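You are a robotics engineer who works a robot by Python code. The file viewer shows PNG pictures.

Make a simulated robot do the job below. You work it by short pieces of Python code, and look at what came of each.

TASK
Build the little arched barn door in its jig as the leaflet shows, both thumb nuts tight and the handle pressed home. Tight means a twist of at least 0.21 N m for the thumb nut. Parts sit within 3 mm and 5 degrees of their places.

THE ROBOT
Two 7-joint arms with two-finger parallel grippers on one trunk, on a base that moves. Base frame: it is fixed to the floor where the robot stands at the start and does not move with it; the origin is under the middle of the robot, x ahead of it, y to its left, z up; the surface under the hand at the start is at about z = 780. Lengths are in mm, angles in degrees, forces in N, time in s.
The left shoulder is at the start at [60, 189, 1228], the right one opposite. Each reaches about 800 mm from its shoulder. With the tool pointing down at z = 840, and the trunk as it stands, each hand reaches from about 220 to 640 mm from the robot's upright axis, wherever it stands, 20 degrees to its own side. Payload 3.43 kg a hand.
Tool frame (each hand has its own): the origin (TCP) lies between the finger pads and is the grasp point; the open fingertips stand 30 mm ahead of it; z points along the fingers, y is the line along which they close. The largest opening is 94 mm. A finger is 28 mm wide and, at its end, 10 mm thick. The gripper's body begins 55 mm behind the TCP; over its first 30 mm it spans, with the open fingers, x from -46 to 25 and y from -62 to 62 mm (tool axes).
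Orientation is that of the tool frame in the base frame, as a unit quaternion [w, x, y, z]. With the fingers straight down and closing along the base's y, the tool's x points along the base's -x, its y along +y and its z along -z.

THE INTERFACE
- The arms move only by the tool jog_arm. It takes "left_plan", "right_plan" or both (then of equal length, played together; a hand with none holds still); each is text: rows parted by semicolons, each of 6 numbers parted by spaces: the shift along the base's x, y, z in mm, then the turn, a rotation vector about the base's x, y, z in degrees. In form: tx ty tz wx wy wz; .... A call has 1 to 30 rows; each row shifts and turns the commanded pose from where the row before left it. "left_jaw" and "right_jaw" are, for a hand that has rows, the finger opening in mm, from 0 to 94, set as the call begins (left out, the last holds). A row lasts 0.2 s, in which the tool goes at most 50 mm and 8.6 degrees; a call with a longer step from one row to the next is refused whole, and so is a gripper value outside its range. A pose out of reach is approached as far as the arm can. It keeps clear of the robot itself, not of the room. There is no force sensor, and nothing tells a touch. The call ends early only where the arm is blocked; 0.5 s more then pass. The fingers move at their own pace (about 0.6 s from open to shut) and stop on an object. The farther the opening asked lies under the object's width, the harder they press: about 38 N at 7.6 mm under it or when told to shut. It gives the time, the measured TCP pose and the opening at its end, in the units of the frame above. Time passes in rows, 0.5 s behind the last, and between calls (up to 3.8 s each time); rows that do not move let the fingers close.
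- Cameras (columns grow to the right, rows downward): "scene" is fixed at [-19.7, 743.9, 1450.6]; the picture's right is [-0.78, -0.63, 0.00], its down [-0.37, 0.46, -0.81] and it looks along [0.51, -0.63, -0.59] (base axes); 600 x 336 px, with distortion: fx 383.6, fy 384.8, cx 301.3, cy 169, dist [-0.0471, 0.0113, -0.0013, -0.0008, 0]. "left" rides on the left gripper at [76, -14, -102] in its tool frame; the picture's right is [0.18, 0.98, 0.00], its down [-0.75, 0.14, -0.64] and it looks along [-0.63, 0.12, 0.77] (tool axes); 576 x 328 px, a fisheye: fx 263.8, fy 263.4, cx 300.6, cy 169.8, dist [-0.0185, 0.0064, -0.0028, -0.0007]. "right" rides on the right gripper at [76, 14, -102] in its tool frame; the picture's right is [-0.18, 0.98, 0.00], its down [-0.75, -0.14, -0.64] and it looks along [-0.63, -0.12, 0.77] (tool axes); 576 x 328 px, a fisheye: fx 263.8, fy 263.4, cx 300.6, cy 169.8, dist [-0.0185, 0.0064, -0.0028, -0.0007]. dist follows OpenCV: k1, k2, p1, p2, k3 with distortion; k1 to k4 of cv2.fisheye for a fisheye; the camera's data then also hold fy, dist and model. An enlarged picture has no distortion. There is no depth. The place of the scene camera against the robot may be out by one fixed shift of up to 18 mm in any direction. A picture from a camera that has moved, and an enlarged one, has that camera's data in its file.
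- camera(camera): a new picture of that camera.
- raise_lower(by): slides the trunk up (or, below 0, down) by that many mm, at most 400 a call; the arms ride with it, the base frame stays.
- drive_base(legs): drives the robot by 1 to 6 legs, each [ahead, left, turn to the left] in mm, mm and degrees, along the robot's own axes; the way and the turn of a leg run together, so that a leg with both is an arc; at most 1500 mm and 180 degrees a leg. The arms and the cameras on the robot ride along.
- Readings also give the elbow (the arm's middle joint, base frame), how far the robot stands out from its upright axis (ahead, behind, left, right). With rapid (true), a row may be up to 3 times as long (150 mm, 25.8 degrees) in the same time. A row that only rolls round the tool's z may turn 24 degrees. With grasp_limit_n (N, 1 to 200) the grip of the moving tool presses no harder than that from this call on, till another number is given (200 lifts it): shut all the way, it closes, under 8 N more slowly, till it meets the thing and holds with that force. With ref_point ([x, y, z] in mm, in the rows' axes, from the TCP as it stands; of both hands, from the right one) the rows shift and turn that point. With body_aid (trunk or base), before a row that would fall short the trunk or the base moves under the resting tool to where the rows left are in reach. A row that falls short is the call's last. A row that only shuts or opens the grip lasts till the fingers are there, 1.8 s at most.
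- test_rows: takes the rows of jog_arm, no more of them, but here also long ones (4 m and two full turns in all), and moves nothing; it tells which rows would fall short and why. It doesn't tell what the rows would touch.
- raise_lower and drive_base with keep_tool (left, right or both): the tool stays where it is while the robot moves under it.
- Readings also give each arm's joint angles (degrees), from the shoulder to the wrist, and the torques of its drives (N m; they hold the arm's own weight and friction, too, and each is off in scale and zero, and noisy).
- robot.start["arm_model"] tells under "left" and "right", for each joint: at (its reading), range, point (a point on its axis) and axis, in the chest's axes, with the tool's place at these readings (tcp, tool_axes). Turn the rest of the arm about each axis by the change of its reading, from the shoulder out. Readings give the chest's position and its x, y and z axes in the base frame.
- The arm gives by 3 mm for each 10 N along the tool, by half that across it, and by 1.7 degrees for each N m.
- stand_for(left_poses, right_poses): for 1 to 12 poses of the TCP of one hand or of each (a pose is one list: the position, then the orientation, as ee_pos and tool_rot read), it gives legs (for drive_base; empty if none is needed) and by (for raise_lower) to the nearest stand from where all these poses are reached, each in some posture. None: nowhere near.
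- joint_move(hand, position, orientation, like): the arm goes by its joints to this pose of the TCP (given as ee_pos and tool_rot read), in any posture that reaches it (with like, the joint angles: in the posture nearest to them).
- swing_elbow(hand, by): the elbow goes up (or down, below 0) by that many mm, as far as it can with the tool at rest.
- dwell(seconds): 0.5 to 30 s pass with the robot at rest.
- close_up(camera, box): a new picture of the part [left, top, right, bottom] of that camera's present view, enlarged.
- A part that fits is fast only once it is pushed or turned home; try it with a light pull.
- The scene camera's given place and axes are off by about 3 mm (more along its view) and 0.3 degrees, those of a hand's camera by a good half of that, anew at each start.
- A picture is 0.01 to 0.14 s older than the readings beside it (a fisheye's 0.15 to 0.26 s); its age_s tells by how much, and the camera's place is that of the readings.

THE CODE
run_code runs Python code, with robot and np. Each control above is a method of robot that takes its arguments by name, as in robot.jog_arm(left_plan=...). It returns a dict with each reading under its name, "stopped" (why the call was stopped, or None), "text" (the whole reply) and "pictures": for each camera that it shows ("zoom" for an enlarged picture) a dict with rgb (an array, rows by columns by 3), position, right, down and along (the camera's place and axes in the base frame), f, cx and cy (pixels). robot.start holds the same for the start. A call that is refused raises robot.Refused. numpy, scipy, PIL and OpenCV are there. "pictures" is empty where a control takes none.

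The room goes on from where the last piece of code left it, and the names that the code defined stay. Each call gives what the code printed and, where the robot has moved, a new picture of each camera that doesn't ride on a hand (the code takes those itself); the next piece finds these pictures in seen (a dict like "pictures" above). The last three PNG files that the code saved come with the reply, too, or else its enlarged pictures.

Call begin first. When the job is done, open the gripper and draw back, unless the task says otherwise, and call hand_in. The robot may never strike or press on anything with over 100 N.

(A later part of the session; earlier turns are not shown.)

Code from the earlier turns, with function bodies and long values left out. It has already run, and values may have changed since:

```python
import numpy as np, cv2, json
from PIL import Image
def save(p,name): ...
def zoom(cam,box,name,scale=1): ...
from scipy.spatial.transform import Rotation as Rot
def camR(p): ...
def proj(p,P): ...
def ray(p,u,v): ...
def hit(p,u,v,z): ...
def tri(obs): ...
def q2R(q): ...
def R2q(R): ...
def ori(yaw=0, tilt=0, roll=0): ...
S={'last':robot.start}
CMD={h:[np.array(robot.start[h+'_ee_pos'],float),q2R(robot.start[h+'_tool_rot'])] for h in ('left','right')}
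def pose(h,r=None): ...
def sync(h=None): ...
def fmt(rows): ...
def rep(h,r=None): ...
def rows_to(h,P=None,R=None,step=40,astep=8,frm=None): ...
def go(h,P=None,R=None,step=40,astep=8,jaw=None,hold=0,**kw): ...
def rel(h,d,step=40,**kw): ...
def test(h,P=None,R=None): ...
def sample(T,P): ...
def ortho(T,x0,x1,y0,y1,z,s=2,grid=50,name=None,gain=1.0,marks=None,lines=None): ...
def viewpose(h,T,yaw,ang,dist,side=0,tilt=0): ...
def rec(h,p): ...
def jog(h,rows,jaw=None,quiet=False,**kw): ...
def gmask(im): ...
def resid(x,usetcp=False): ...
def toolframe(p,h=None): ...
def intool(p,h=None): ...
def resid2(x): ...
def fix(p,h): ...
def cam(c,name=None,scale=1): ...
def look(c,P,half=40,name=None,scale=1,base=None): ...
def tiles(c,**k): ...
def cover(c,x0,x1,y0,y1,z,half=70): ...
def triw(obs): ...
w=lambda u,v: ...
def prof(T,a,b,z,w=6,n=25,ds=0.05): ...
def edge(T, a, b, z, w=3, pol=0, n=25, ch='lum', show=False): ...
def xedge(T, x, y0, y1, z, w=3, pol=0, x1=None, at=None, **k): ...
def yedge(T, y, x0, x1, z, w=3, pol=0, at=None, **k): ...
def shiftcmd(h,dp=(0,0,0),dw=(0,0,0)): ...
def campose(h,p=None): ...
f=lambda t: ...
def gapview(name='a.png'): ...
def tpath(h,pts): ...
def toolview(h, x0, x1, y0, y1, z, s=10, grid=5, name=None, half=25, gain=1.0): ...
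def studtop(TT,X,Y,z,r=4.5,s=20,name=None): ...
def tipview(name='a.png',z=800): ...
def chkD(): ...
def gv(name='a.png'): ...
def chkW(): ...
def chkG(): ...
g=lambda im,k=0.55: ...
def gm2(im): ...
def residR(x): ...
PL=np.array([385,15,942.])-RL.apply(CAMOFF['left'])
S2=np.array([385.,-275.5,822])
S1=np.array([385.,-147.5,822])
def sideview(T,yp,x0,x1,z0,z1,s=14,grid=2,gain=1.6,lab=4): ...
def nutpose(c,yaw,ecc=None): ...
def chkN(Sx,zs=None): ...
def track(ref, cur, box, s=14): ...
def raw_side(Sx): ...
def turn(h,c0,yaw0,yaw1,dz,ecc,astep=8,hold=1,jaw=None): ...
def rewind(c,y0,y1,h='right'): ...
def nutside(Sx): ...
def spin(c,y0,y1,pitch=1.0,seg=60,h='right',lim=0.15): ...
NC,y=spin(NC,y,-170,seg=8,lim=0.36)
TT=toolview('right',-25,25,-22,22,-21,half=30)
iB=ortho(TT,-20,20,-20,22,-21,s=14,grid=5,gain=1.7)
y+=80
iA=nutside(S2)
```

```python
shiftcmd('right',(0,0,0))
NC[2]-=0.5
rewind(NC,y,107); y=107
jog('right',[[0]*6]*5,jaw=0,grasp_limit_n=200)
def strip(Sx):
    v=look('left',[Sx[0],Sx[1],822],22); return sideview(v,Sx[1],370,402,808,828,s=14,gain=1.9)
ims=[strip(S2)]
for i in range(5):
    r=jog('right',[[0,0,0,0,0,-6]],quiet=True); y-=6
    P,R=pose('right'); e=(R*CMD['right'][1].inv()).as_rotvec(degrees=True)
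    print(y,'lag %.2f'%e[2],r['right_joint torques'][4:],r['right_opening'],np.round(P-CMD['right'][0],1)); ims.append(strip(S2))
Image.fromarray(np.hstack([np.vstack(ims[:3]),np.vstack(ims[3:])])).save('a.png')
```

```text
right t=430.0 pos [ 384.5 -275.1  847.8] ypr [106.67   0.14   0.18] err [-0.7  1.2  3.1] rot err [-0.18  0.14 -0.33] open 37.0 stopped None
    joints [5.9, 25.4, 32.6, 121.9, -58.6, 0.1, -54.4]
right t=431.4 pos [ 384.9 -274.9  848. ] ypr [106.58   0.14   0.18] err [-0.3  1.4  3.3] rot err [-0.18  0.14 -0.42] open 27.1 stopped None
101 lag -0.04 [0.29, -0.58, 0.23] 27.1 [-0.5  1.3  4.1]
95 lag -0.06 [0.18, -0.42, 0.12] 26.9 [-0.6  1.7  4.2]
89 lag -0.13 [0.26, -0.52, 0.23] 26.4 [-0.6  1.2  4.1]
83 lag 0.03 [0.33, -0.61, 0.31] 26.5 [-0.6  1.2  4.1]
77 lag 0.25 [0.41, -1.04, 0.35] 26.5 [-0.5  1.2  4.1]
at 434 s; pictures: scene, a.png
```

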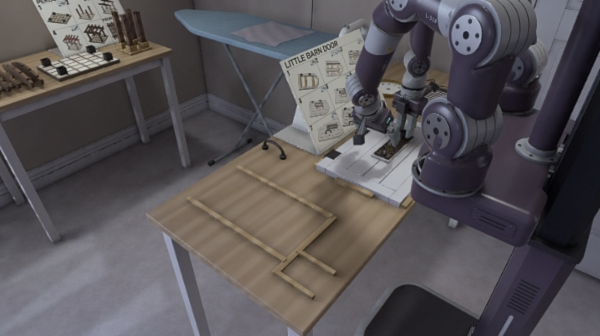

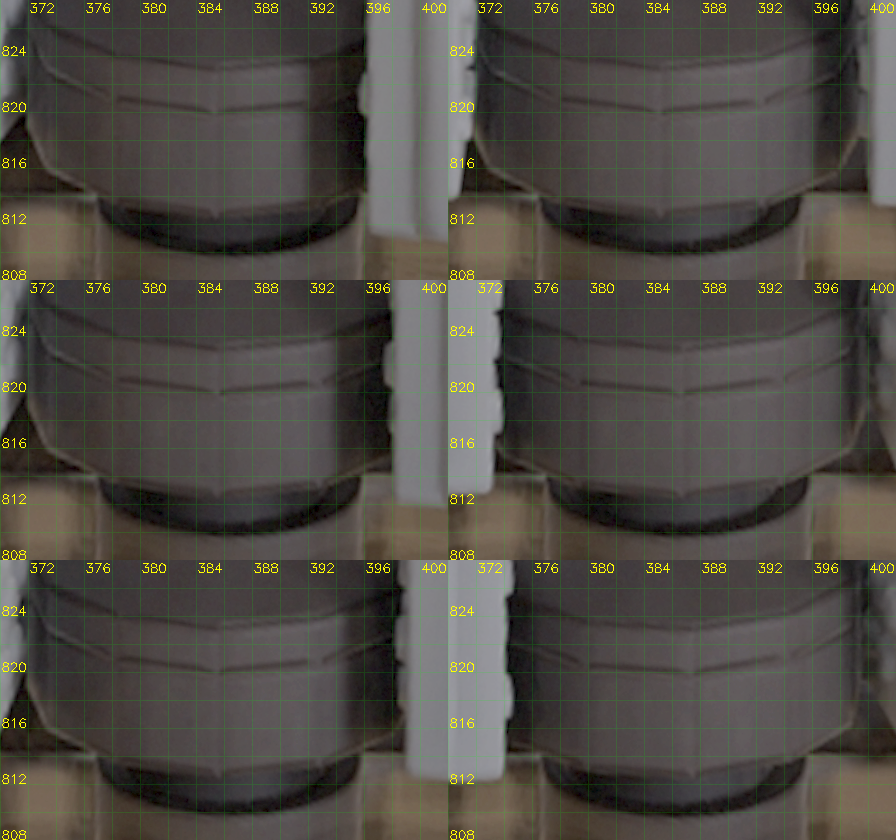

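```python
ims=[]
for i in range(3):
    r=jog('right',[[0,0,0,0,0,-6]],quiet=True); y-=6
    P,R=pose('right'); e=(R*CMD['right'][1].inv()).as_rotvec(degrees=True)
    print(y,'lag %.2f'%e[2],r['right_joint torques'][4:],r['right_opening'],np.round(P-CMD['right'][0],1)); ims.append(strip(S2))
    if r['right_joint torques'][6]>0.45: break
jog('right',[[0]*6]*3,jaw=38); print(S['last']['right_joint torques'])
rel('right',[0,0,35],step=10,hold=1); ims.append(strip(S2))
Image.fromarray(np.vstack(ims)).save('a.png')
```

```text
71 lag 0.29 [0.42, -1.04, 0.4] 26.5 [-0.5  1.2  4.1]
65 lag 0.09 [0.44, -0.67, 0.43] 26.5 [-0.6  1.2  4.1]
59 lag 0.23 [0.46, -0.63, 0.41] 26.5 [-0.6  1.2  4.1]
right t=437.0 pos [ 386.1 -275.   849.4] ypr [58.67  0.09  0.31] err [0.9 1.3 4.7] rot err [ 0.09  0.31 -0.33] open 37.5 stopped None
[-0.31, -9.31, -6.07, -1.04, 0.01, 0.05, -0.02]
right t=438.2 pos [ 386.  -275.7  884.8] ypr [58.66  0.37 -0.19] err [0.8 0.6 5.1] rot err [-0.41  0.03 -0.33] open 37.5 stopped None
at 438 s; pictures: scene, a.png
```

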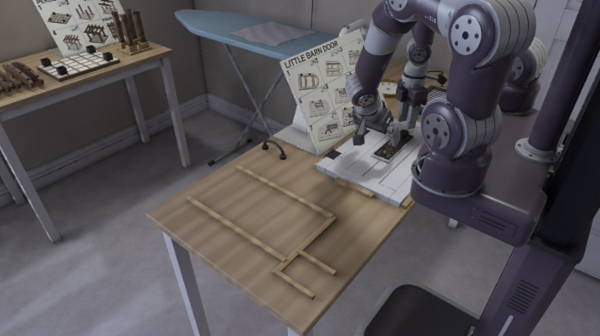

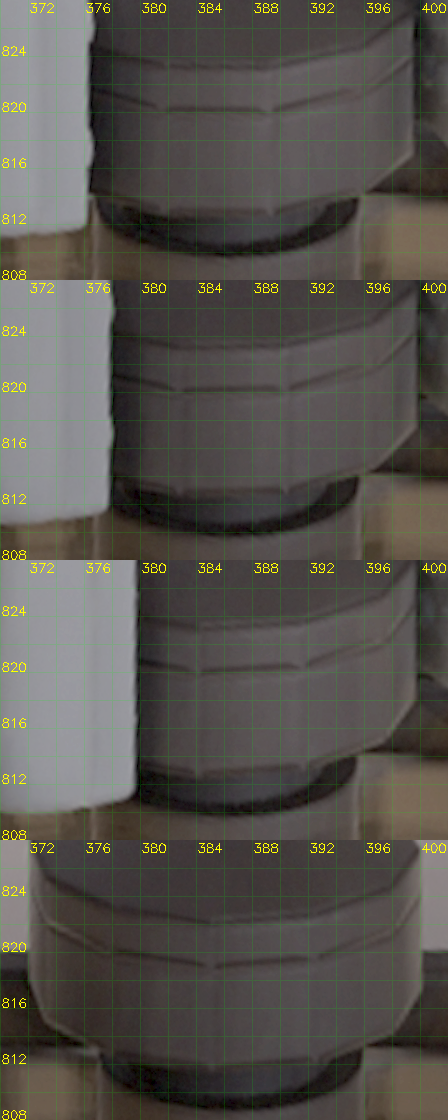

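```python
shiftcmd('right',(0.6,1.0,4.6),(0,0,-0.2))
go('left',PL+np.array([0,128,0]),hold=1)
go('right',[440,-440,885],ori(90),jaw=44); go('right',[474.5,-450,870],hold=1); go('right',[474.5,-450,842],step=10,hold=3); campose('right')
NB=look('right',[474.5,-450,794],24); i2=ortho(NB,452,496,-472,-428,794.5,s=14,grid=5,gain=1.7,name='a.png'); print(NB['position'])
```

```text
left t=439.6 pos [398.5  20.5 900.6] ypr [-89.65 -35.15  -0.03] err [-0.5 -1.7 -1.4] rot err [-0.15  0.02  0.33] open 93.5 stopped None
right t=441.3 pos [ 441.8 -438.3  880.9] ypr [90.    0.24  0.08] err [ 1.8  1.7 -4.1] rot err [-0.24  0.08  0.  ] open 44.5 stopped None
right t=442.2 pos [ 478.4 -449.3  867.7] ypr [90.    0.32  0.  ] err [ 3.9  0.7 -2.3] rot err [-0.32  0.    0.  ] open 44.5 stopped None
right t=443.5 pos [ 475.3 -448.6  840.6] ypr [90.    0.41 -0.08] err [ 0.8  1.4 -1.4] rot err [-0.41 -0.08  0.  ] open 44.5 stopped None
  cam-derived tcp [ 475.4 -449.8  842.7] ypr [89.83  0.33 -0.06] err [0.9 0.2 0.7] [-0.33 -0.06 -0.17]
[ 462.1467651  -526.91060729  946.78256568]
at 444 s; pictures: scene, a.png
```

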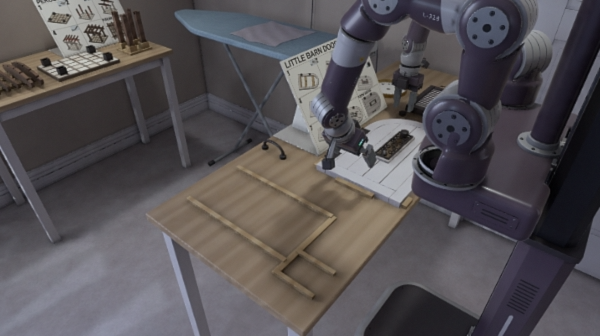

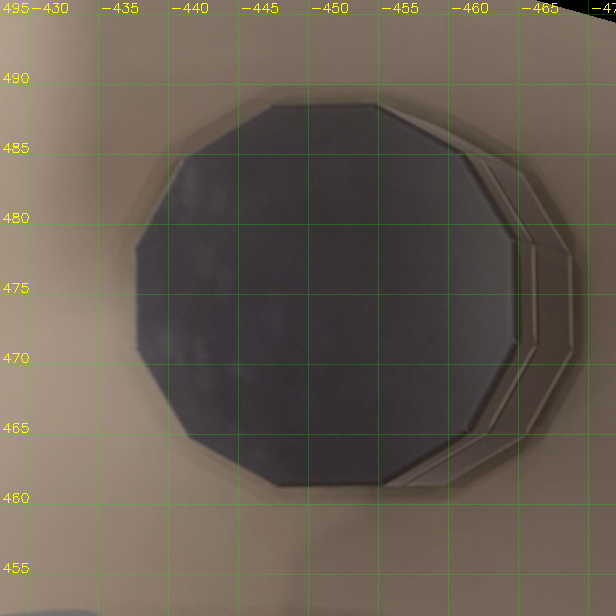

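```python
go('right',[474.1,-452.3,816],step=6,hold=3); campose('right')
TT=toolview('right',-25,25,-22,22,-20.3,half=30); i1=ortho(TT,-25,25,-22,22,-20.3,s=14,grid=5,gain=1.7,name='a.png')
```

```text
right t=445.2 pos [ 471.8 -450.7  815.3] ypr [90.    0.32  0.  ] err [-2.3  1.6 -0.7] rot err [-0.32  0.    0.  ] open 44.5 stopped None
  cam-derived tcp [ 470.3 -450.5  816.9] ypr [89.98  0.24 -0.1 ] err [-3.8  1.8  0.9] [-0.24 -0.1  -0.02]
at 445 s; pictures: scene, a.png
```

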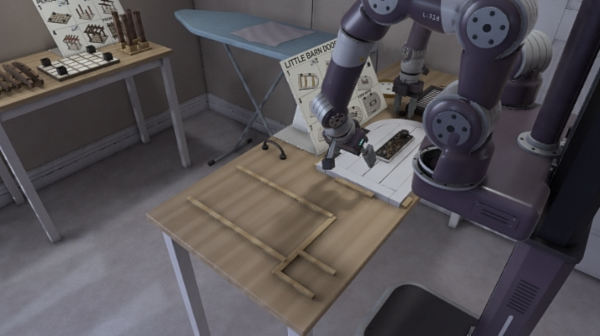

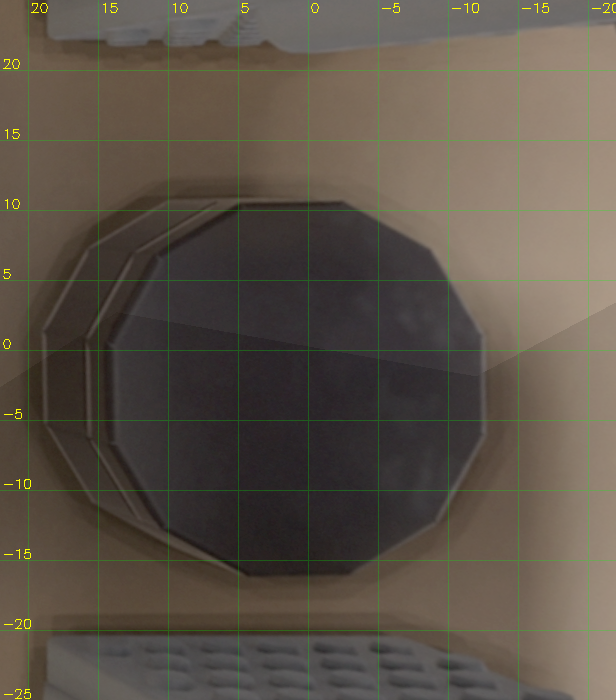

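```python
go('right',[476.5,-452.7,816],ori(105),hold=3); campose('right')
jog('right',[[0]*6]*5,jaw=0); campose('right')
rel('right',[0,0,60],step=10,hold=2)
TT=toolview('right',-25,25,-22,22,-20.3,half=30); i1=ortho(TT,-25,25,-22,22,-20.3,s=14,grid=5,gain=1.7)
go('right',[400,-250,880],ori(90)); go('right',[385,-147.5,880],ori(0),hold=1)
go('right',[385,-147.5,865],hold=3); campose('right')
v=look('left',[385,-147.5,828],26); i2=sideview(v,-147.5,364,406,802,852); print(v['position'])
go('right',None,ori(90),hold=3); campose('right')
v=look('left',[385,-147.5,828],26); i3=sideview(v,-147.5,364,406,802,852)
Image.fromarray(np.hstack([i2,i3])).save('b.png'); Image.fromarray(i1).save('a.png')
```

```text
right t=446.3 pos [ 475.4 -451.4  815.3] ypr [104.54   0.14   0.18] err [-1.1  1.3 -0.7] rot err [-0.18  0.14 -0.46] open 44.5 stopped None
  cam-derived tcp [ 474.9 -452.4  816. ] ypr [104.59   0.21   0.03] err [-1.6  0.3  0. ] [-0.21 -0.03 -0.41]
right t=447.7 pos [ 475.8 -451.2  815.1] ypr [104.95   0.05   0.25] err [-0.7  1.5 -0.9] rot err [-0.11  0.23 -0.05] open 26.5 stopped None
  cam-derived tcp [ 474.6 -452.1  817.2] ypr [104.85   0.06   0.17] err [-1.9  0.6  1.2] [-0.11  0.15 -0.15]
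right t=449.4 pos [ 475.2 -451.8  876. ] ypr [104.95   0.05   0.25] err [-1.3  0.9  0. ] rot err [-0.11  0.23 -0.05] open 26.5 stopped None
right t=451.2 pos [ 398.3 -247.6  877.1] ypr [90.    0.    0.16] err [-1.7  2.4 -2.9] rot err [0.   0.16 0.  ] open 26.5 stopped None
right t=454.6 pos [ 383.3 -149.1  879.7] ypr [0.23 0.8  0.  ] err [-1.7 -1.6 -0.3] rot err [-0.    0.8   0.23] open 26.5 stopped None
right t=455.7 pos [ 384.8 -147.   865.6] ypr [-0.34  0.57 -0.12] err [-0.2  0.5  0.6] rot err [-0.11  0.57 -0.34] open 26.5 stopped None
  cam-derived tcp [ 384.2 -146.4  866. ] ypr [-0.34  0.56 -0.16] err [-0.8  1.1  1. ] [-0.16  0.56 -0.33]
[383.09943976 139.6863868  940.04900627]
right t=458.7 pos [ 383.6 -148.   864.4] ypr [89.84  0.32 -0.  ] err [-1.4 -0.5 -0.6] rot err [-0.32  0.   -0.16] open 26.5 stopped None
  cam-derived tcp [ 383.4 -147.   867.3] ypr [89.89  0.32 -0.2 ] err [-1.6  0.5  2.3] [-0.32 -0.2  -0.11]
at 459 s; pictures: scene, b.png, a.png
```

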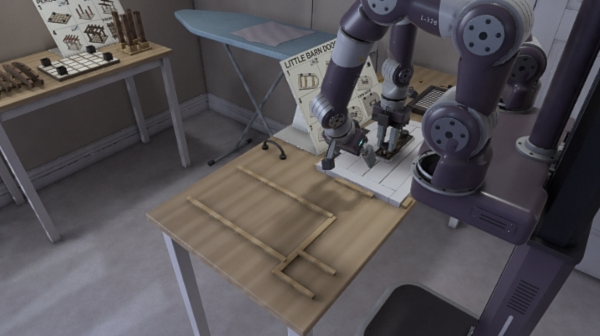

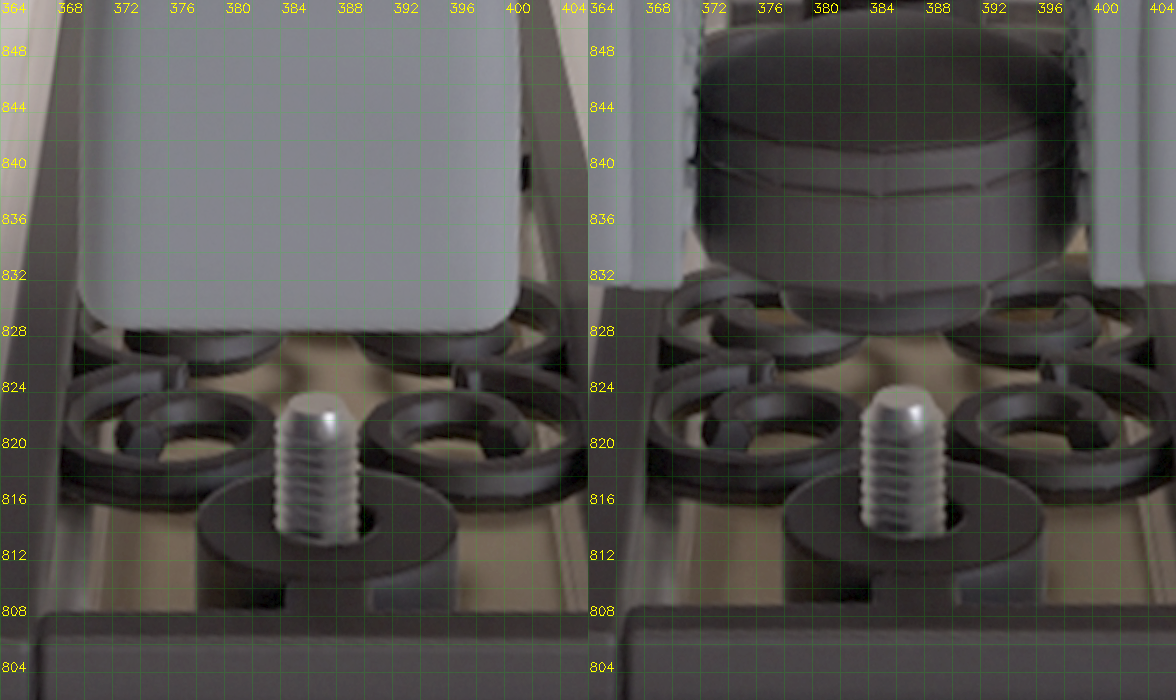

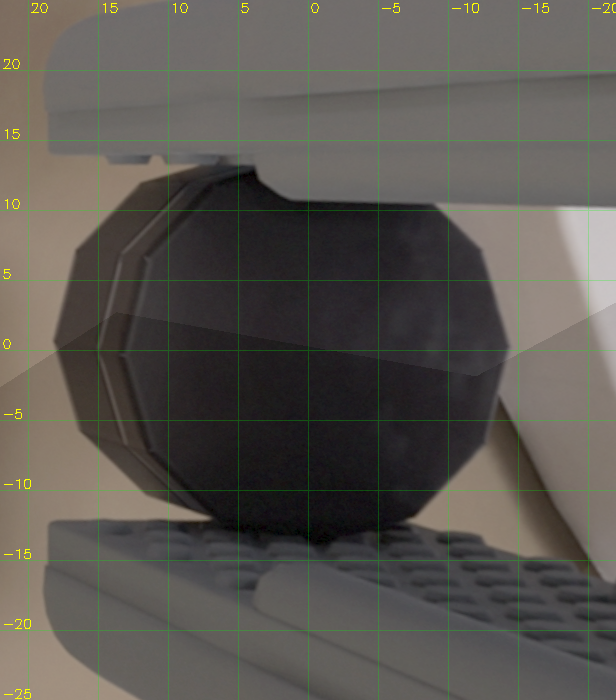

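```python
ECC=np.array([-0.7,0,0]); YAW=165
NC=np.array([386.2,-148.3,860.])
P,R=nutpose(NC,YAW); go('right',P,R,hold=3); campose('right'); print(S['last']['right_joint angles'])
TT,zt=chkN(S1)
```

```text
right t=461.4 pos [ 386.5 -148.6  859. ] ypr [164.94   0.08  -0.24] err [-0.4 -0.1 -1. ] rot err [ 0.21 -0.14 -0.06] open 26.5 stopped None
  cam-derived tcp [ 384.8 -147.3  859.1] ypr [164.97   0.06  -0.28] err [-2.1  1.2 -0.9] [ 0.25 -0.13 -0.03]
[-21.1, 36.0, 14.3, 129.5, -76.5, -0.1, -67.5]
at 461 s; pictures: scene, a.png
```

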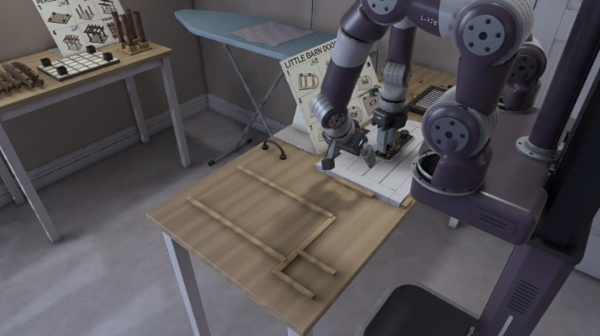

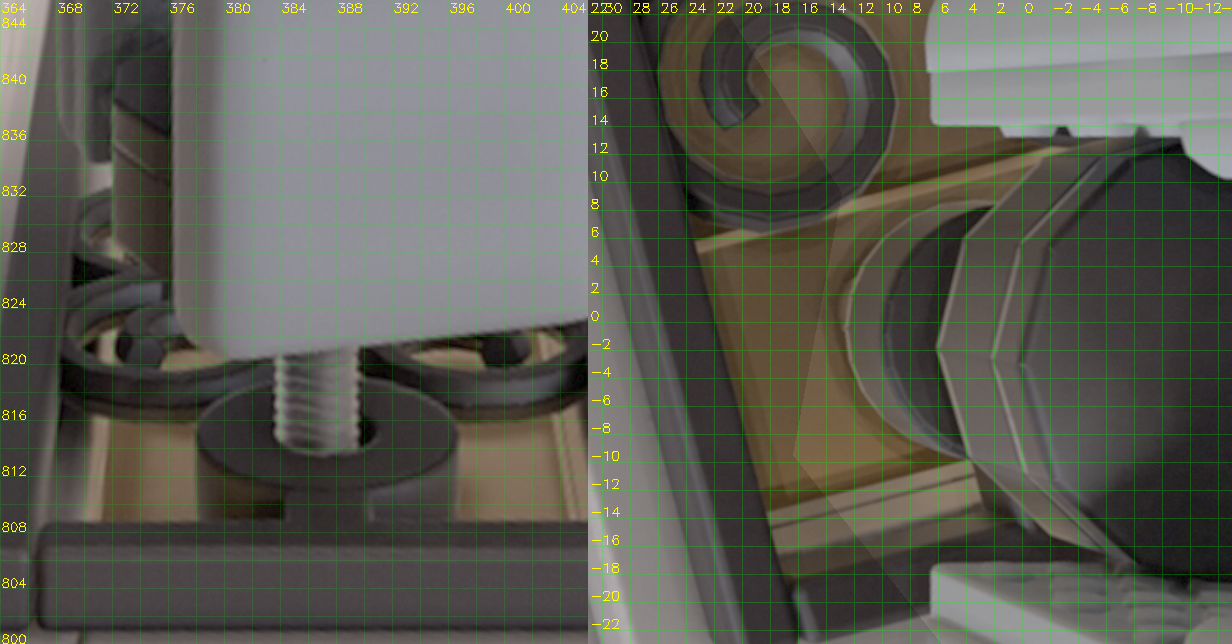

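```python
NC=np.array([387.1,-147.4,858.8])
P,R=nutpose(NC,YAW); go('right',P,R,hold=3); campose('right')
TT,zt=chkN(S1)
```

```text
right t=462.3 pos [ 386.8 -147.4  857.3] ypr [164.83   0.08  -0.24] err [-1.   0.2 -1.5] rot err [ 0.21 -0.14 -0.17] open 26.5 stopped None
  cam-derived tcp [ 386.2 -145.8  858.4] ypr [164.76   0.02  -0.2 ] err [-1.6  1.8 -0.4] [ 0.19 -0.07 -0.24]
at 462 s; pictures: scene, a.png
```

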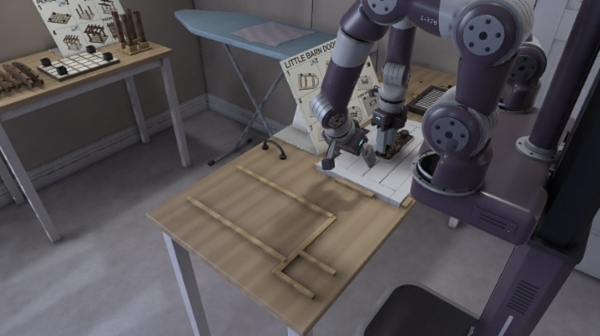

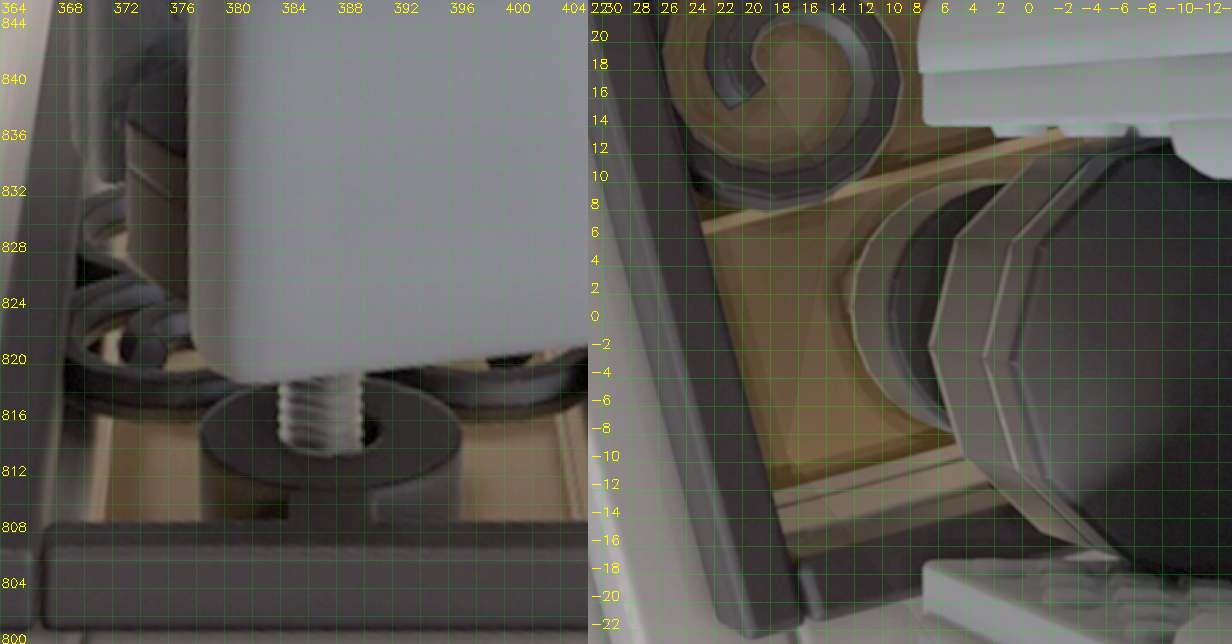

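```python
NC=np.array([387.3,-147.6,852.6])
P,R=nutpose(NC,YAW); go('right',P,R,step=1.2,hold=3); campose('right')
y=165
for y1 in (90,0,-90,-165):
    NC=turn('right',NC,y,y1,-(y-y1)/360*1.0,ECC); y=y1
    if y1 in (90,-90):
        v=look('left',[385,-147.5,824],26); globals()['im%d'%(y1>0)]=sideview(v,-147.5,364,406,800,846)
Image.fromarray(np.hstack([im1,im0])).save('a.png')
```

```text
right t=464.2 pos [ 386.3 -147.1  853. ] ypr [164.71   0.21  -0.14] err [-1.7  0.7  0.4] rot err [ 0.08 -0.24 -0.29] open 26.5 stopped None
  cam-derived tcp [ 385.8 -146.5  853.7] ypr [164.8    0.12   0.07] err [-2.2  1.2  1.1] [-0.1 -0.1 -0.2]
right t=466.7 pos [ 385.8 -147.5  852.7] ypr [89.84  0.24  0.08] err [-1.5  0.8  0.3] rot err [-0.24  0.08 -0.16] open 26.5 stopped None
    q7 -30.0 torques [-0.99, -12.16, -7.22, -2.45, 0.03, -0.9, 0.04]
right t=469.4 pos [ 384.9 -146.3  852.1] ypr [-0.46  0.57 -0.  ] err [-1.7  1.3 -0. ] rot err [ 0.    0.57 -0.46] open 26.5 stopped None
    q7 12.9 torques [0.62, -11.14, -7.28, -2.04, 0.03, -0.57, -0.01]
right t=472.1 pos [ 387.1 -146.4  852.6] ypr [-89.84   0.24  -0.4 ] err [-0.2  0.5  0.7] rot err [0.24 0.41 0.16] open 26.6 stopped None
    q7 60.6 torques [-0.39, -12.35, -7.12, -1.03, 0.02, 0.14, 0.07]
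right t=474.5 pos [ 387.2 -146.9  852.1] ypr [-165.3     0.37   -0.18] err [-0.8  0.5  0.4] rot err [ 0.27 -0.31 -0.3 ] open 26.6 stopped None
    q7 97.8 torques [-0.37, -10.43, -5.62, -0.34, 0.0, 0.06, -0.03]
at 475 s; pictures: scene, a.png
```

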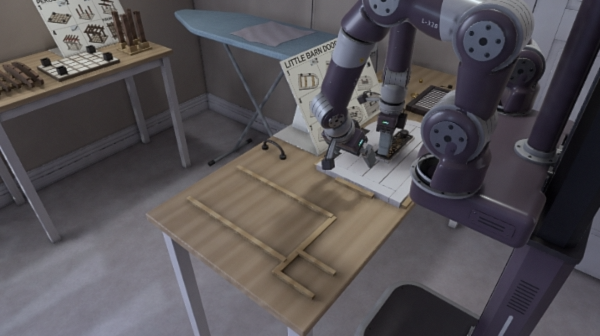

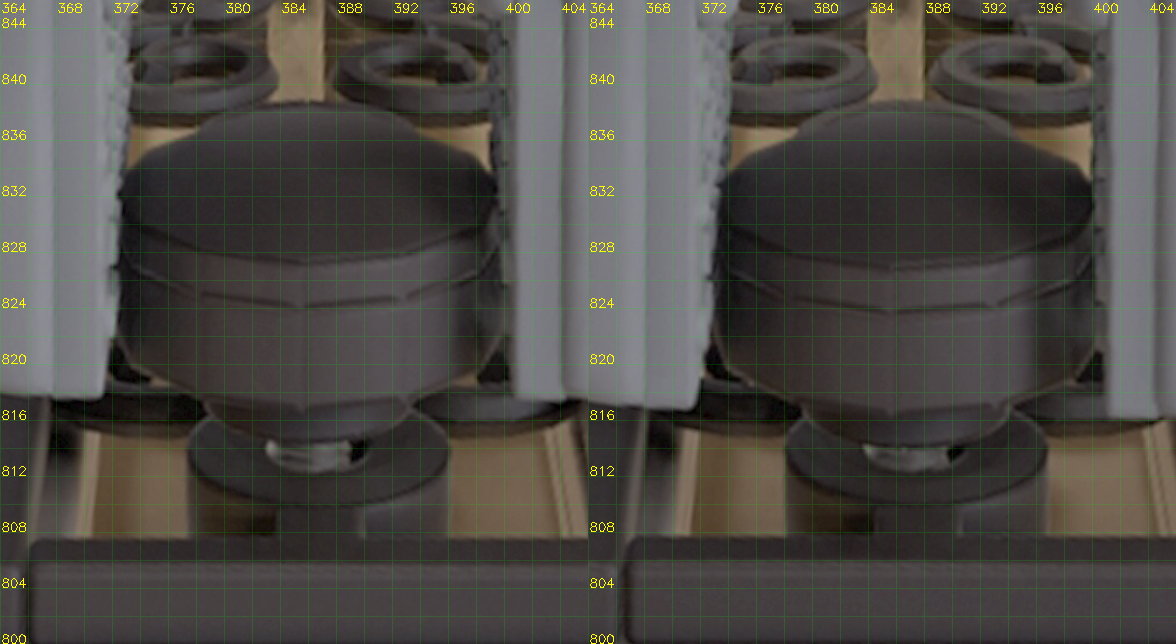

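```python
NC=np.array([387.3,-147.8,850.5]); ims=[]
for k in range(2):
    rewind(NC,y,165); jog('right',[[0]*6]*5,jaw=0,grasp_limit_n=25)
    NC,y=spin(NC,165,-165,seg=66)
    rewind(NC,y,y+75); y+=75; ims.append(nutside(S1))
Image.fromarray(np.hstack(ims)).save('a.png')
```

```text
right t=479.9 pos [ 386.3 -147.4  851.8] ypr [165.18   0.13   0.1 ] err [-1.   0.4  1.3] rot err [-0.13 -0.1   0.18] open 37.3 stopped None
    joints [-21.6, 36.9, 13.0, 129.9, -75.4, 0.1, -68.4]
right t=481.4 pos [ 386.7 -146.7  851.2] ypr [164.94   0.     0.  ] err [-0.6  1.1  0.7] rot err [-0.   -0.   -0.06] open 27.1 stopped None
yaw 99 pos err [-1.4  1.5  0.8] lag -0.40 t5 0.07 t7 0.03 q567 [-41.8, 0.0, -35.7] open 27.0
yaw 33 pos err [ 0.3 -0.3  1.5] lag -0.12 t5 0.01 t7 0.04 q567 [-7.4, 0.5, -4.4] open 27.0
yaw -33 pos err [ 0.  -0.6  1.1] lag 0.01 t5 0.11 t7 0.09 q567 [26.1, 0.6, 27.8] open 27.0
yaw -99 pos err [-0.4 -0.2  1.2] lag 0.08 t5 0.07 t7 0.03 q567 [59.1, 0.5, 60.7] open 27.0
yaw -165 pos err [-1.2  0.1  1.8] lag 0.17 t5 0.06 t7 0.09 q567 [92.1, 0.2, 93.7] open 27.0
right t=494.6 pos [ 386.  -147.1  851.6] ypr [-89.84   0.16  -0.32] err [-1.3  0.7  2. ] rot err [0.16 0.32 0.16] open 37.2 stopped None
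    joints [-21.2, 38.6, 9.9, 131.4, 54.5, 0.4, 56.3]
right t=498.6 pos [ 387.2 -147.6  851.8] ypr [165.07   0.2   -0.26] err [-0.1  0.2  2.2] rot err [ 0.2  -0.26  0.07] open 37.2 stopped None
    joints [-21.2, 35.1, 16.1, 128.5, -72.7, -0.1, -71.5]
right t=500.1 pos [ 386.3 -147.4  850.8] ypr [165.07   0.08  -0.24] err [-1.   0.4  1.2] rot err [ 0.21 -0.14  0.07] open 26.8 stopped None
yaw 99 pos err [-0.7  2.4  1.6] lag -0.08 t5 0.03 t7 0.06 q567 [-39.0, 0.3, -38.5] open 26.8
yaw 33 pos err [0.  0.5 2. ] lag -0.23 t5 0.01 t7 0.09 q567 [-5.2, 0.2, -6.4] open 26.8
yaw -33 pos err [-1.7  0.3  2.5] lag -0.10 t5 0.09 t7 0.07 q567 [27.7, 0.7, 26.3] open 26.8
yaw -99 pos err [-1.9  0.3  2.5] lag -0.33 t5 -0.04 t7 -0.05 q567 [60.6, 0.2, 59.6] open 26.8
yaw -165 pos err [-0.5  0.   1.8] lag 0.06 t5 0.08 t7 0.06 q567 [93.4, 0.1, 92.7] open 26.8
right t=513.6 pos [ 386.7 -148.1  851.2] ypr [-89.68   0.33  -0.32] err [-0.6 -0.3  2.5] rot err [0.32 0.32 0.32] open 37.4 stopped None
    joints [-21.0, 37.8, 11.4, 130.7, 55.4, 0.4, 55.1]
at 514 s; pictures: scene, a.png
```

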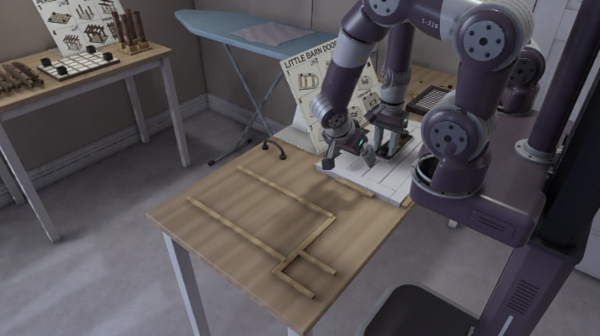

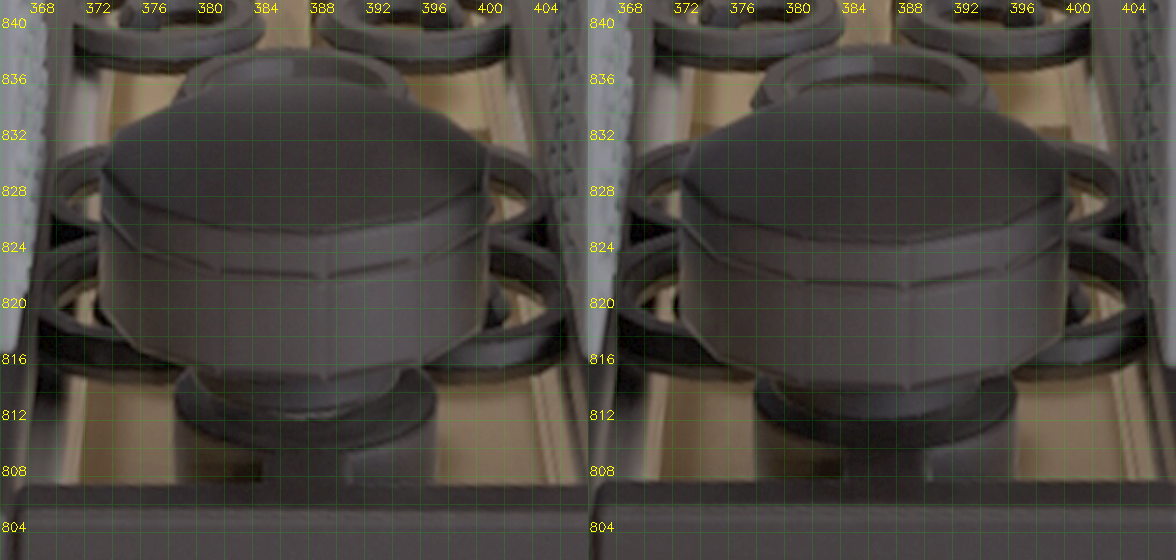

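```python
def spin2(y0,y1,seg,lim,h='right'):
    y=y0
    while y>y1+1e-6:
        d=min(seg,y-y1); n=int(np.ceil(d/8)); r=jog(h,[[0,0,-d/360/n,0,0,-d/n]]*n,quiet=True); y-=d
        P,R=pose(h); e=(R*CMD[h][1].inv()).as_rotvec(degrees=True); tq=r[h+'_joint torques']
        print('yaw %.0f'%y,'err',np.round(P-CMD[h][0],1),'lag %.2f'%e[2],'t5 %.2f t7 %.2f'%(tq[4],tq[6]),'open',r[h+'_opening'])
        if tq[6]>lim: break
    return y
NC=np.array([387.6,-147.8,847.3])
rewind(NC,y,171); jog('right',[[0]*6]*5,jaw=0,grasp_limit_n=200)
y=spin2(171,-159,24,0.2)
NC[2]=CMD['right'][0][2]
rewind(NC,y,-90 if y<0 else 90); y=-90 if y<0 else 90; Image.fromarray(nutside(S1)).resize((1176,1120)).save('a.png')
```

```text
right t=518.0 pos [ 387.3 -147.8  850.5] ypr [171.4    0.23  -0.02] err [-0.3  0.   3.2] rot err [-0.02 -0.23  0.4 ] open 37.4 stopped None
    joints [-21.2, 35.9, 15.1, 128.7, -75.9, 0.0, -74.6]
right t=519.3 pos [ 387.2 -147.4  850.8] ypr [170.82   0.1   -0.24] err [-0.4  0.4  3.5] rot err [ 0.22 -0.13 -0.18] open 26.7 stopped None
yaw 147 err [-0.5  0.1  3.5] lag -0.10 t5 0.02 t7 0.02 open 26.7
yaw 123 err [-0.7  0.2  3.4] lag -0.23 t5 0.07 t7 0.05 open 26.7
yaw 99 err [-0.9  0.4  3.8] lag 0.17 t5 0.05 t7 0.06 open 26.7
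yaw 75 err [-1.3  0.4  3.8] lag -0.11 t5 -0.01 t7 -0.02 open 26.7
yaw 51 err [-1.4  0.7  3.8] lag 0.18 t5 0.11 t7 0.06 open 26.7
yaw 27 err [-0.7  0.   3.6] lag 0.07 t5 0.05 t7 0.10 open 26.7
yaw 3 err [-0.6  0.3  3.7] lag 0.09 t5 0.08 t7 0.02 open 26.7
yaw -21 err [-1.   0.6  2.7] lag -0.20 t5 -0.02 t7 -0.04 open 26.7
yaw -45 err [-0.6  0.7  2.8] lag -0.03 t5 0.00 t7 0.02 open 26.7
yaw -69 err [-0.5  0.7  2.8] lag -0.22 t5 -0.09 t7 0.04 open 26.8
yaw -93 err [-0.5  0.9  2.5] lag 0.08 t5 -0.05 t7 -0.02 open 26.8
yaw -117 err [-0.3  0.8  2.5] lag 0.18 t5 0.00 t7 0.07 open 26.8
yaw -141 err [-0.2  0.7  2.6] lag 0.15 t5 0.01 t7 0.05 open 26.8
yaw -159 err [0.  0.4 2.5] lag -0.13 t5 0.10 t7 0.07 open 26.8
right t=535.7 pos [ 387.4 -146.4  850.9] ypr [-89.51   0.32   0.  ] err [-0.2  1.4  4.5] rot err [ 0.32 -0.    0.49] open 37.4 stopped None
    joints [-21.1, 37.0, 13.3, 129.4, 53.9, 0.4, 56.5]
at 536 s; pictures: scene, a.png
```

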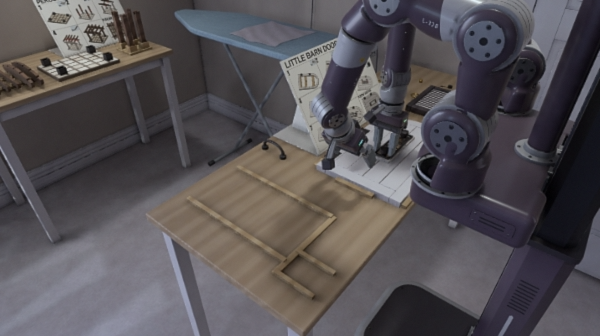

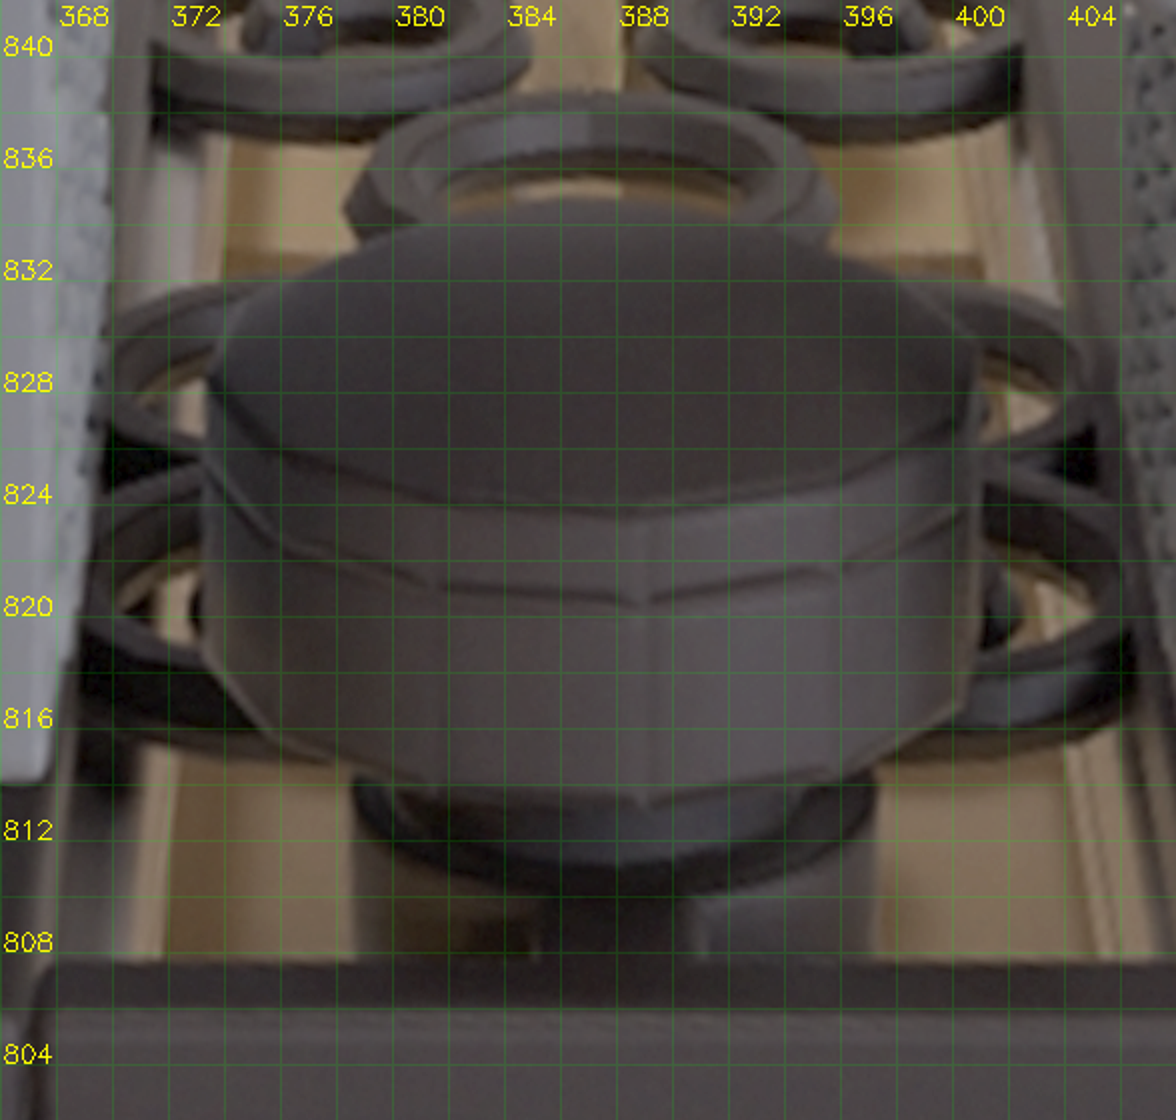

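```python
NC[2]-=1.5
rewind(NC,y,172); jog('right',[[0]*6]*5,jaw=0)
y=spin2(172,-100,8,0.385)
campose('right')
TT=toolview('right',-25,25,-22,22,-21,half=30); iB=ortho(TT,-20,20,-20,22,-21,s=14,grid=5,gain=1.7,name='a.png')
```

```text
right t=540.6 pos [ 386.1 -147.8  848.7] ypr [172.32   0.44  -0.26] err [-1.5  0.   3.8] rot err [ 0.2  -0.47  0.32] open 37.4 stopped None
    joints [-21.5, 33.3, 19.8, 126.3, -77.6, 0.1, -73.5]
right t=541.9 pos [ 386.3 -147.4  848.5] ypr [171.98   0.33  -0.14] err [-1.3  0.4  3.6] rot err [ 0.09 -0.35 -0.02] open 27.3 stopped None
yaw 164 err [-1.3  0.4  3.6] lag -0.10 t5 0.06 t7 0.07 open 27.3
yaw 156 err [-1.3  0.4  3.7] lag 0.10 t5 0.05 t7 0.03 open 27.3
yaw 148 err [-1.2  0.4  3.6] lag -0.05 t5 0.09 t7 0.03 open 27.3
yaw 140 err [-1.2  0.4  3.6] lag -0.13 t5 0.06 t7 0.03 open 27.3
yaw 132 err [-1.2  0.4  3.6] lag 0.25 t5 0.06 t7 0.07 open 27.3
yaw 124 err [-1.2  0.4  3.7] lag 0.05 t5 0.10 t7 0.06 open 27.3
yaw 116 err [-1.3  0.4  3.7] lag -0.01 t5 0.03 t7 0.04 open 27.3
yaw 108 err [-1.2  0.4  3.6] lag -0.02 t5 0.09 t7 0.06 open 27.3
yaw 100 err [-1.2  0.4  3.6] lag -0.02 t5 0.05 t7 0.07 open 27.3
yaw 92 err [-1.2  0.5  3.6] lag -0.06 t5 0.05 t7 0.06 open 27.3
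yaw 84 err [-1.2  0.5  3.7] lag -0.00 t5 0.06 t7 0.05 open 27.3
yaw 76 err [-1.2  0.5  3.7] lag -0.06 t5 0.07 t7 0.02 open 27.3
yaw 68 err [-1.1  0.6  3.7] lag -0.17 t5 0.05 t7 0.01 open 27.3
yaw 60 err [-1.1  0.6  3.7] lag 0.00 t5 0.08 t7 -0.02 open 27.3
yaw 52 err [-1.2  0.5  3.7] lag -0.05 t5 0.11 t7 0.10 open 27.3
yaw 44 err [-1.2  0.5  3.7] lag 0.16 t5 0.14 t7 0.06 open 27.3
yaw 36 err [-1.2  0.5  3.7] lag 0.11 t5 0.11 t7 0.13 open 27.3
yaw 28 err [-1.2  0.5  3.7] lag 0.13 t5 0.14 t7 0.12 open 27.3
yaw 20 err [-1.2  0.5  3.7] lag 0.15 t5 0.21 t7 0.13 open 27.3
yaw 12 err [-1.1  0.6  3.8] lag 0.17 t5 0.12 t7 0.11 open 27.3
yaw 4 err [-1.2  0.6  3.8] lag 0.24 t5 0.16 t7 0.16 open 27.3
yaw -4 err [-1.   0.6  3.8] lag 0.10 t5 0.15 t7 0.20 open 27.3
yaw -12 err [-1.1  0.5  3.8] lag 0.07 t5 0.09 t7 0.16 open 27.3
yaw -20 err [-0.9  0.5  3.9] lag 0.42 t5 0.24 t7 0.19 open 27.3
yaw -28 err [-1.3  0.6  3.9] lag 0.71 t5 0.15 t7 0.18 open 27.3
yaw -36 err [-1.2  0.5  3.9] lag 0.25 t5 0.20 t7 0.21 open 26.8
yaw -44 err [-1.1  0.4  3.9] lag 0.67 t5 0.22 t7 0.23 open 26.8
yaw -52 err [-0.3 -0.3  5.2] lag 0.20 t5 0.22 t7 0.23 open 26.8
yaw -60 err [-0.3 -0.7  5.2] lag 0.10 t5 0.23 t7 0.22 open 26.7
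yaw -68 err [-0.5 -0.3  5.2] lag 0.17 t5 0.28 t7 0.25 open 26.7
yaw -76 err [-0.7 -0.4  5.2] lag 0.38 t5 0.22 t7 0.20 open 26.4
yaw -84 err [-0.8  0.   5.2] lag 0.32 t5 0.30 t7 0.31 open 26.4
yaw -92 err [-0.4  1.1  4.2] lag 0.38 t5 0.31 t7 0.28 open 26.4
yaw -100 err [-0.4  1.   4.2] lag 0.43 t5 0.33 t7 0.28 open 26.4
  cam-derived tcp [ 386.8 -147.7  848.8] ypr [-99.64   0.19  -0.28] err [-0.8  0.1  4.7] [0.23 0.24 0.36]
at 560 s; pictures: scene, a.png
```

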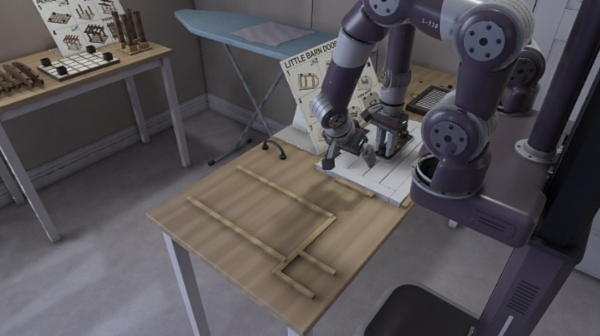

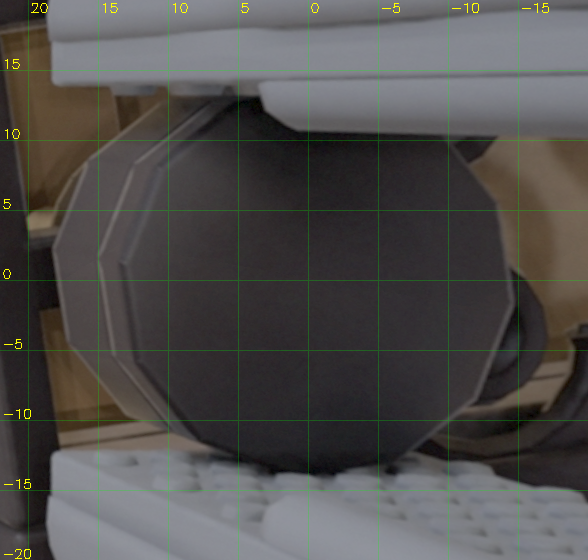

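```python
y=spin2(y,-172,8,0.395)
TT=toolview('right',-25,25,-22,22,-21,half=30); iB=ortho(TT,-20,20,-20,22,-21,s=14,grid=5,gain=1.7,name='a.png')
```

```text
yaw -108 err [-0.4  1.1  4.2] lag 0.43 t5 0.38 t7 0.33 open 26.4
yaw -116 err [-0.4  1.   4.2] lag 0.58 t5 0.41 t7 0.35 open 26.4
yaw -124 err [-0.4  0.9  4.2] lag 0.36 t5 0.28 t7 0.26 open 26.5
yaw -132 err [0.1 1.4 4.3] lag 0.67 t5 0.42 t7 0.38 open 26.5
yaw -140 err [0.1 1.3 4.3] lag 0.71 t5 0.44 t7 0.39 open 26.6
yaw -148 err [-0.5  0.4  3.9] lag 0.88 t5 0.45 t7 0.40 open 26.6
at 564 s; pictures: scene, a.png
```

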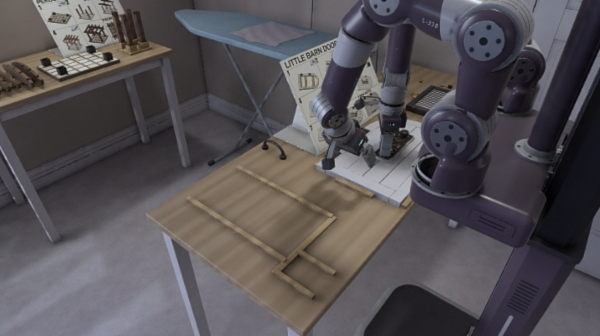

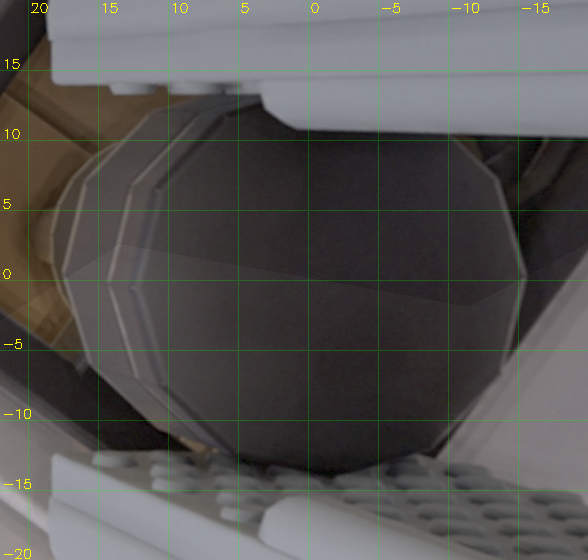

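```python
jog('right',[[0]*6]*3,jaw=38); print(S['last']['right_joint torques'])
rel('right',[0,0,35],step=10,hold=1)
shiftcmd('right',(-0.5,0.6,4.0))
go('right',None,ori(-20)); go('right',[385.3,-275.5,885],ori(92),hold=1)
go('left',PL,hold=1)
go('right',[385.3,-275.5,848.5],step=8,hold=3); campose('right')
TT=toolview('right',-25,25,-22,22,-20.5,half=30); iB=ortho(TT,-20,20,-20,22,-20.5,s=14,grid=5,gain=1.7)
iA=nutside(S2); Image.fromarray(np.hstack([iA,iB])).save('a.png')
```

```text
right t=564.5 pos [ 387.  -146.5  848.7] ypr [-147.73    0.17   -0.19] err [-0.6  1.3  4.7] rot err [ 0.25 -0.05  0.27] open 37.7 stopped None
[-0.01, -10.59, -6.11, -1.09, -0.02, -0.08, 0.0]
right t=567.7 pos [ 384.3 -148.8  882.5] ypr [-147.7     2.43   -0.13] err [-3.3 -1.   3.5] rot err [ 1.4  -1.98  0.3 ] open 37.7 stopped None
right t=571.5 pos [ 384.6 -147.2  881.1] ypr [-19.59   2.5   -0.32] err [-2.5  0.  -1.9] rot err [0.55 2.46 0.42] open 37.7 stopped None
right t=575.0 pos [ 383.9 -277.9  884.4] ypr [92.26  2.44 -0.28] err [-1.4 -2.4 -0.6] rot err [-2.42 -0.37  0.27] open 37.7 stopped None
left t=576.2 pos [ 399.8 -105.9  900.5] ypr [-89.81 -34.72  -0.06] err [ 0.8 -0.1 -1.5] rot err [0.28 0.05 0.15] open 93.5 stopped None
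right t=578.6 pos [ 382.8 -277.5  848.5] ypr [92.11  2.35 -0.04] err [-2.5 -2.  -0. ] rot err [-2.35 -0.12  0.11] open 37.7 stopped None
  cam-derived tcp [ 382.9 -277.8  850.4] ypr [92.07  2.38 -0.22] err [-2.4 -2.3  1.9] [-2.37 -0.31  0.08]
at 579 s; pictures: scene, a.png
```

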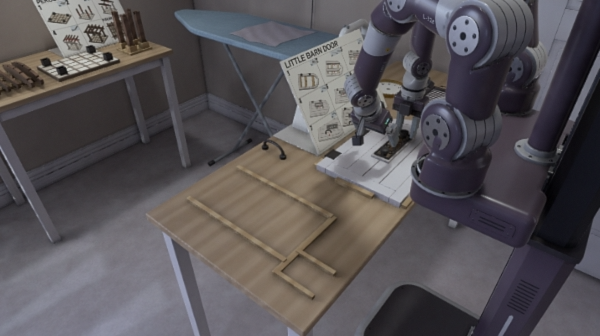

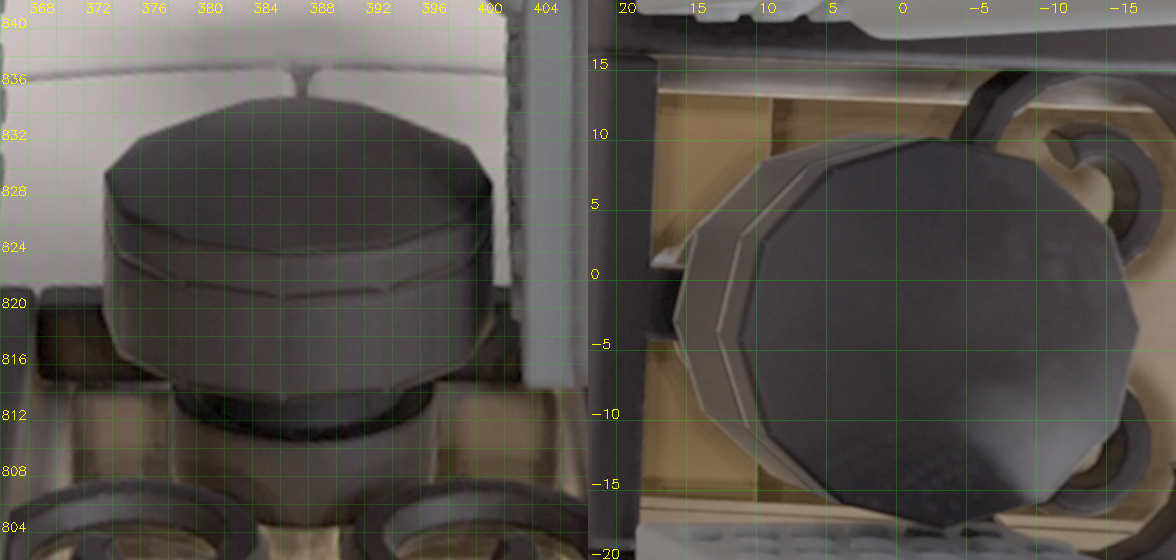

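```python
p=cam('right'); CMD['right']=[(p['O']+pose('right')[0])/2,Rot.from_matrix(p['Rt'])]
go('right',[386.3,-274.8,849.3],ori(95),astep=2,hold=3); campose('right'); print(S['last']['right_joint angles'])
TT=toolview('right',-25,25,-22,22,-20.5,half=30); iB=ortho(TT,-20,20,-20,22,-20.5,s=14,grid=5,gain=1.7)
iA=nutside(S2); Image.fromarray(np.hstack([iA,iB])).save('a.png')
```

```text
right t=579.7 pos [ 387.3 -273.9  847. ] ypr [95.19 -0.18  0.48] err [ 1.   0.9 -2.3] rot err [0.14 0.49 0.19] open 37.7 stopped None
  cam-derived tcp [ 385.1 -274.9  848.5] ypr [95.24 -0.02  0.37] err [-1.2 -0.1 -0.8] [-0.01  0.37  0.24]
[5.9, 27.8, 28.8, 123.6, -57.8, 0.0, -43.6]
at 580 s; pictures: scene, a.png
```

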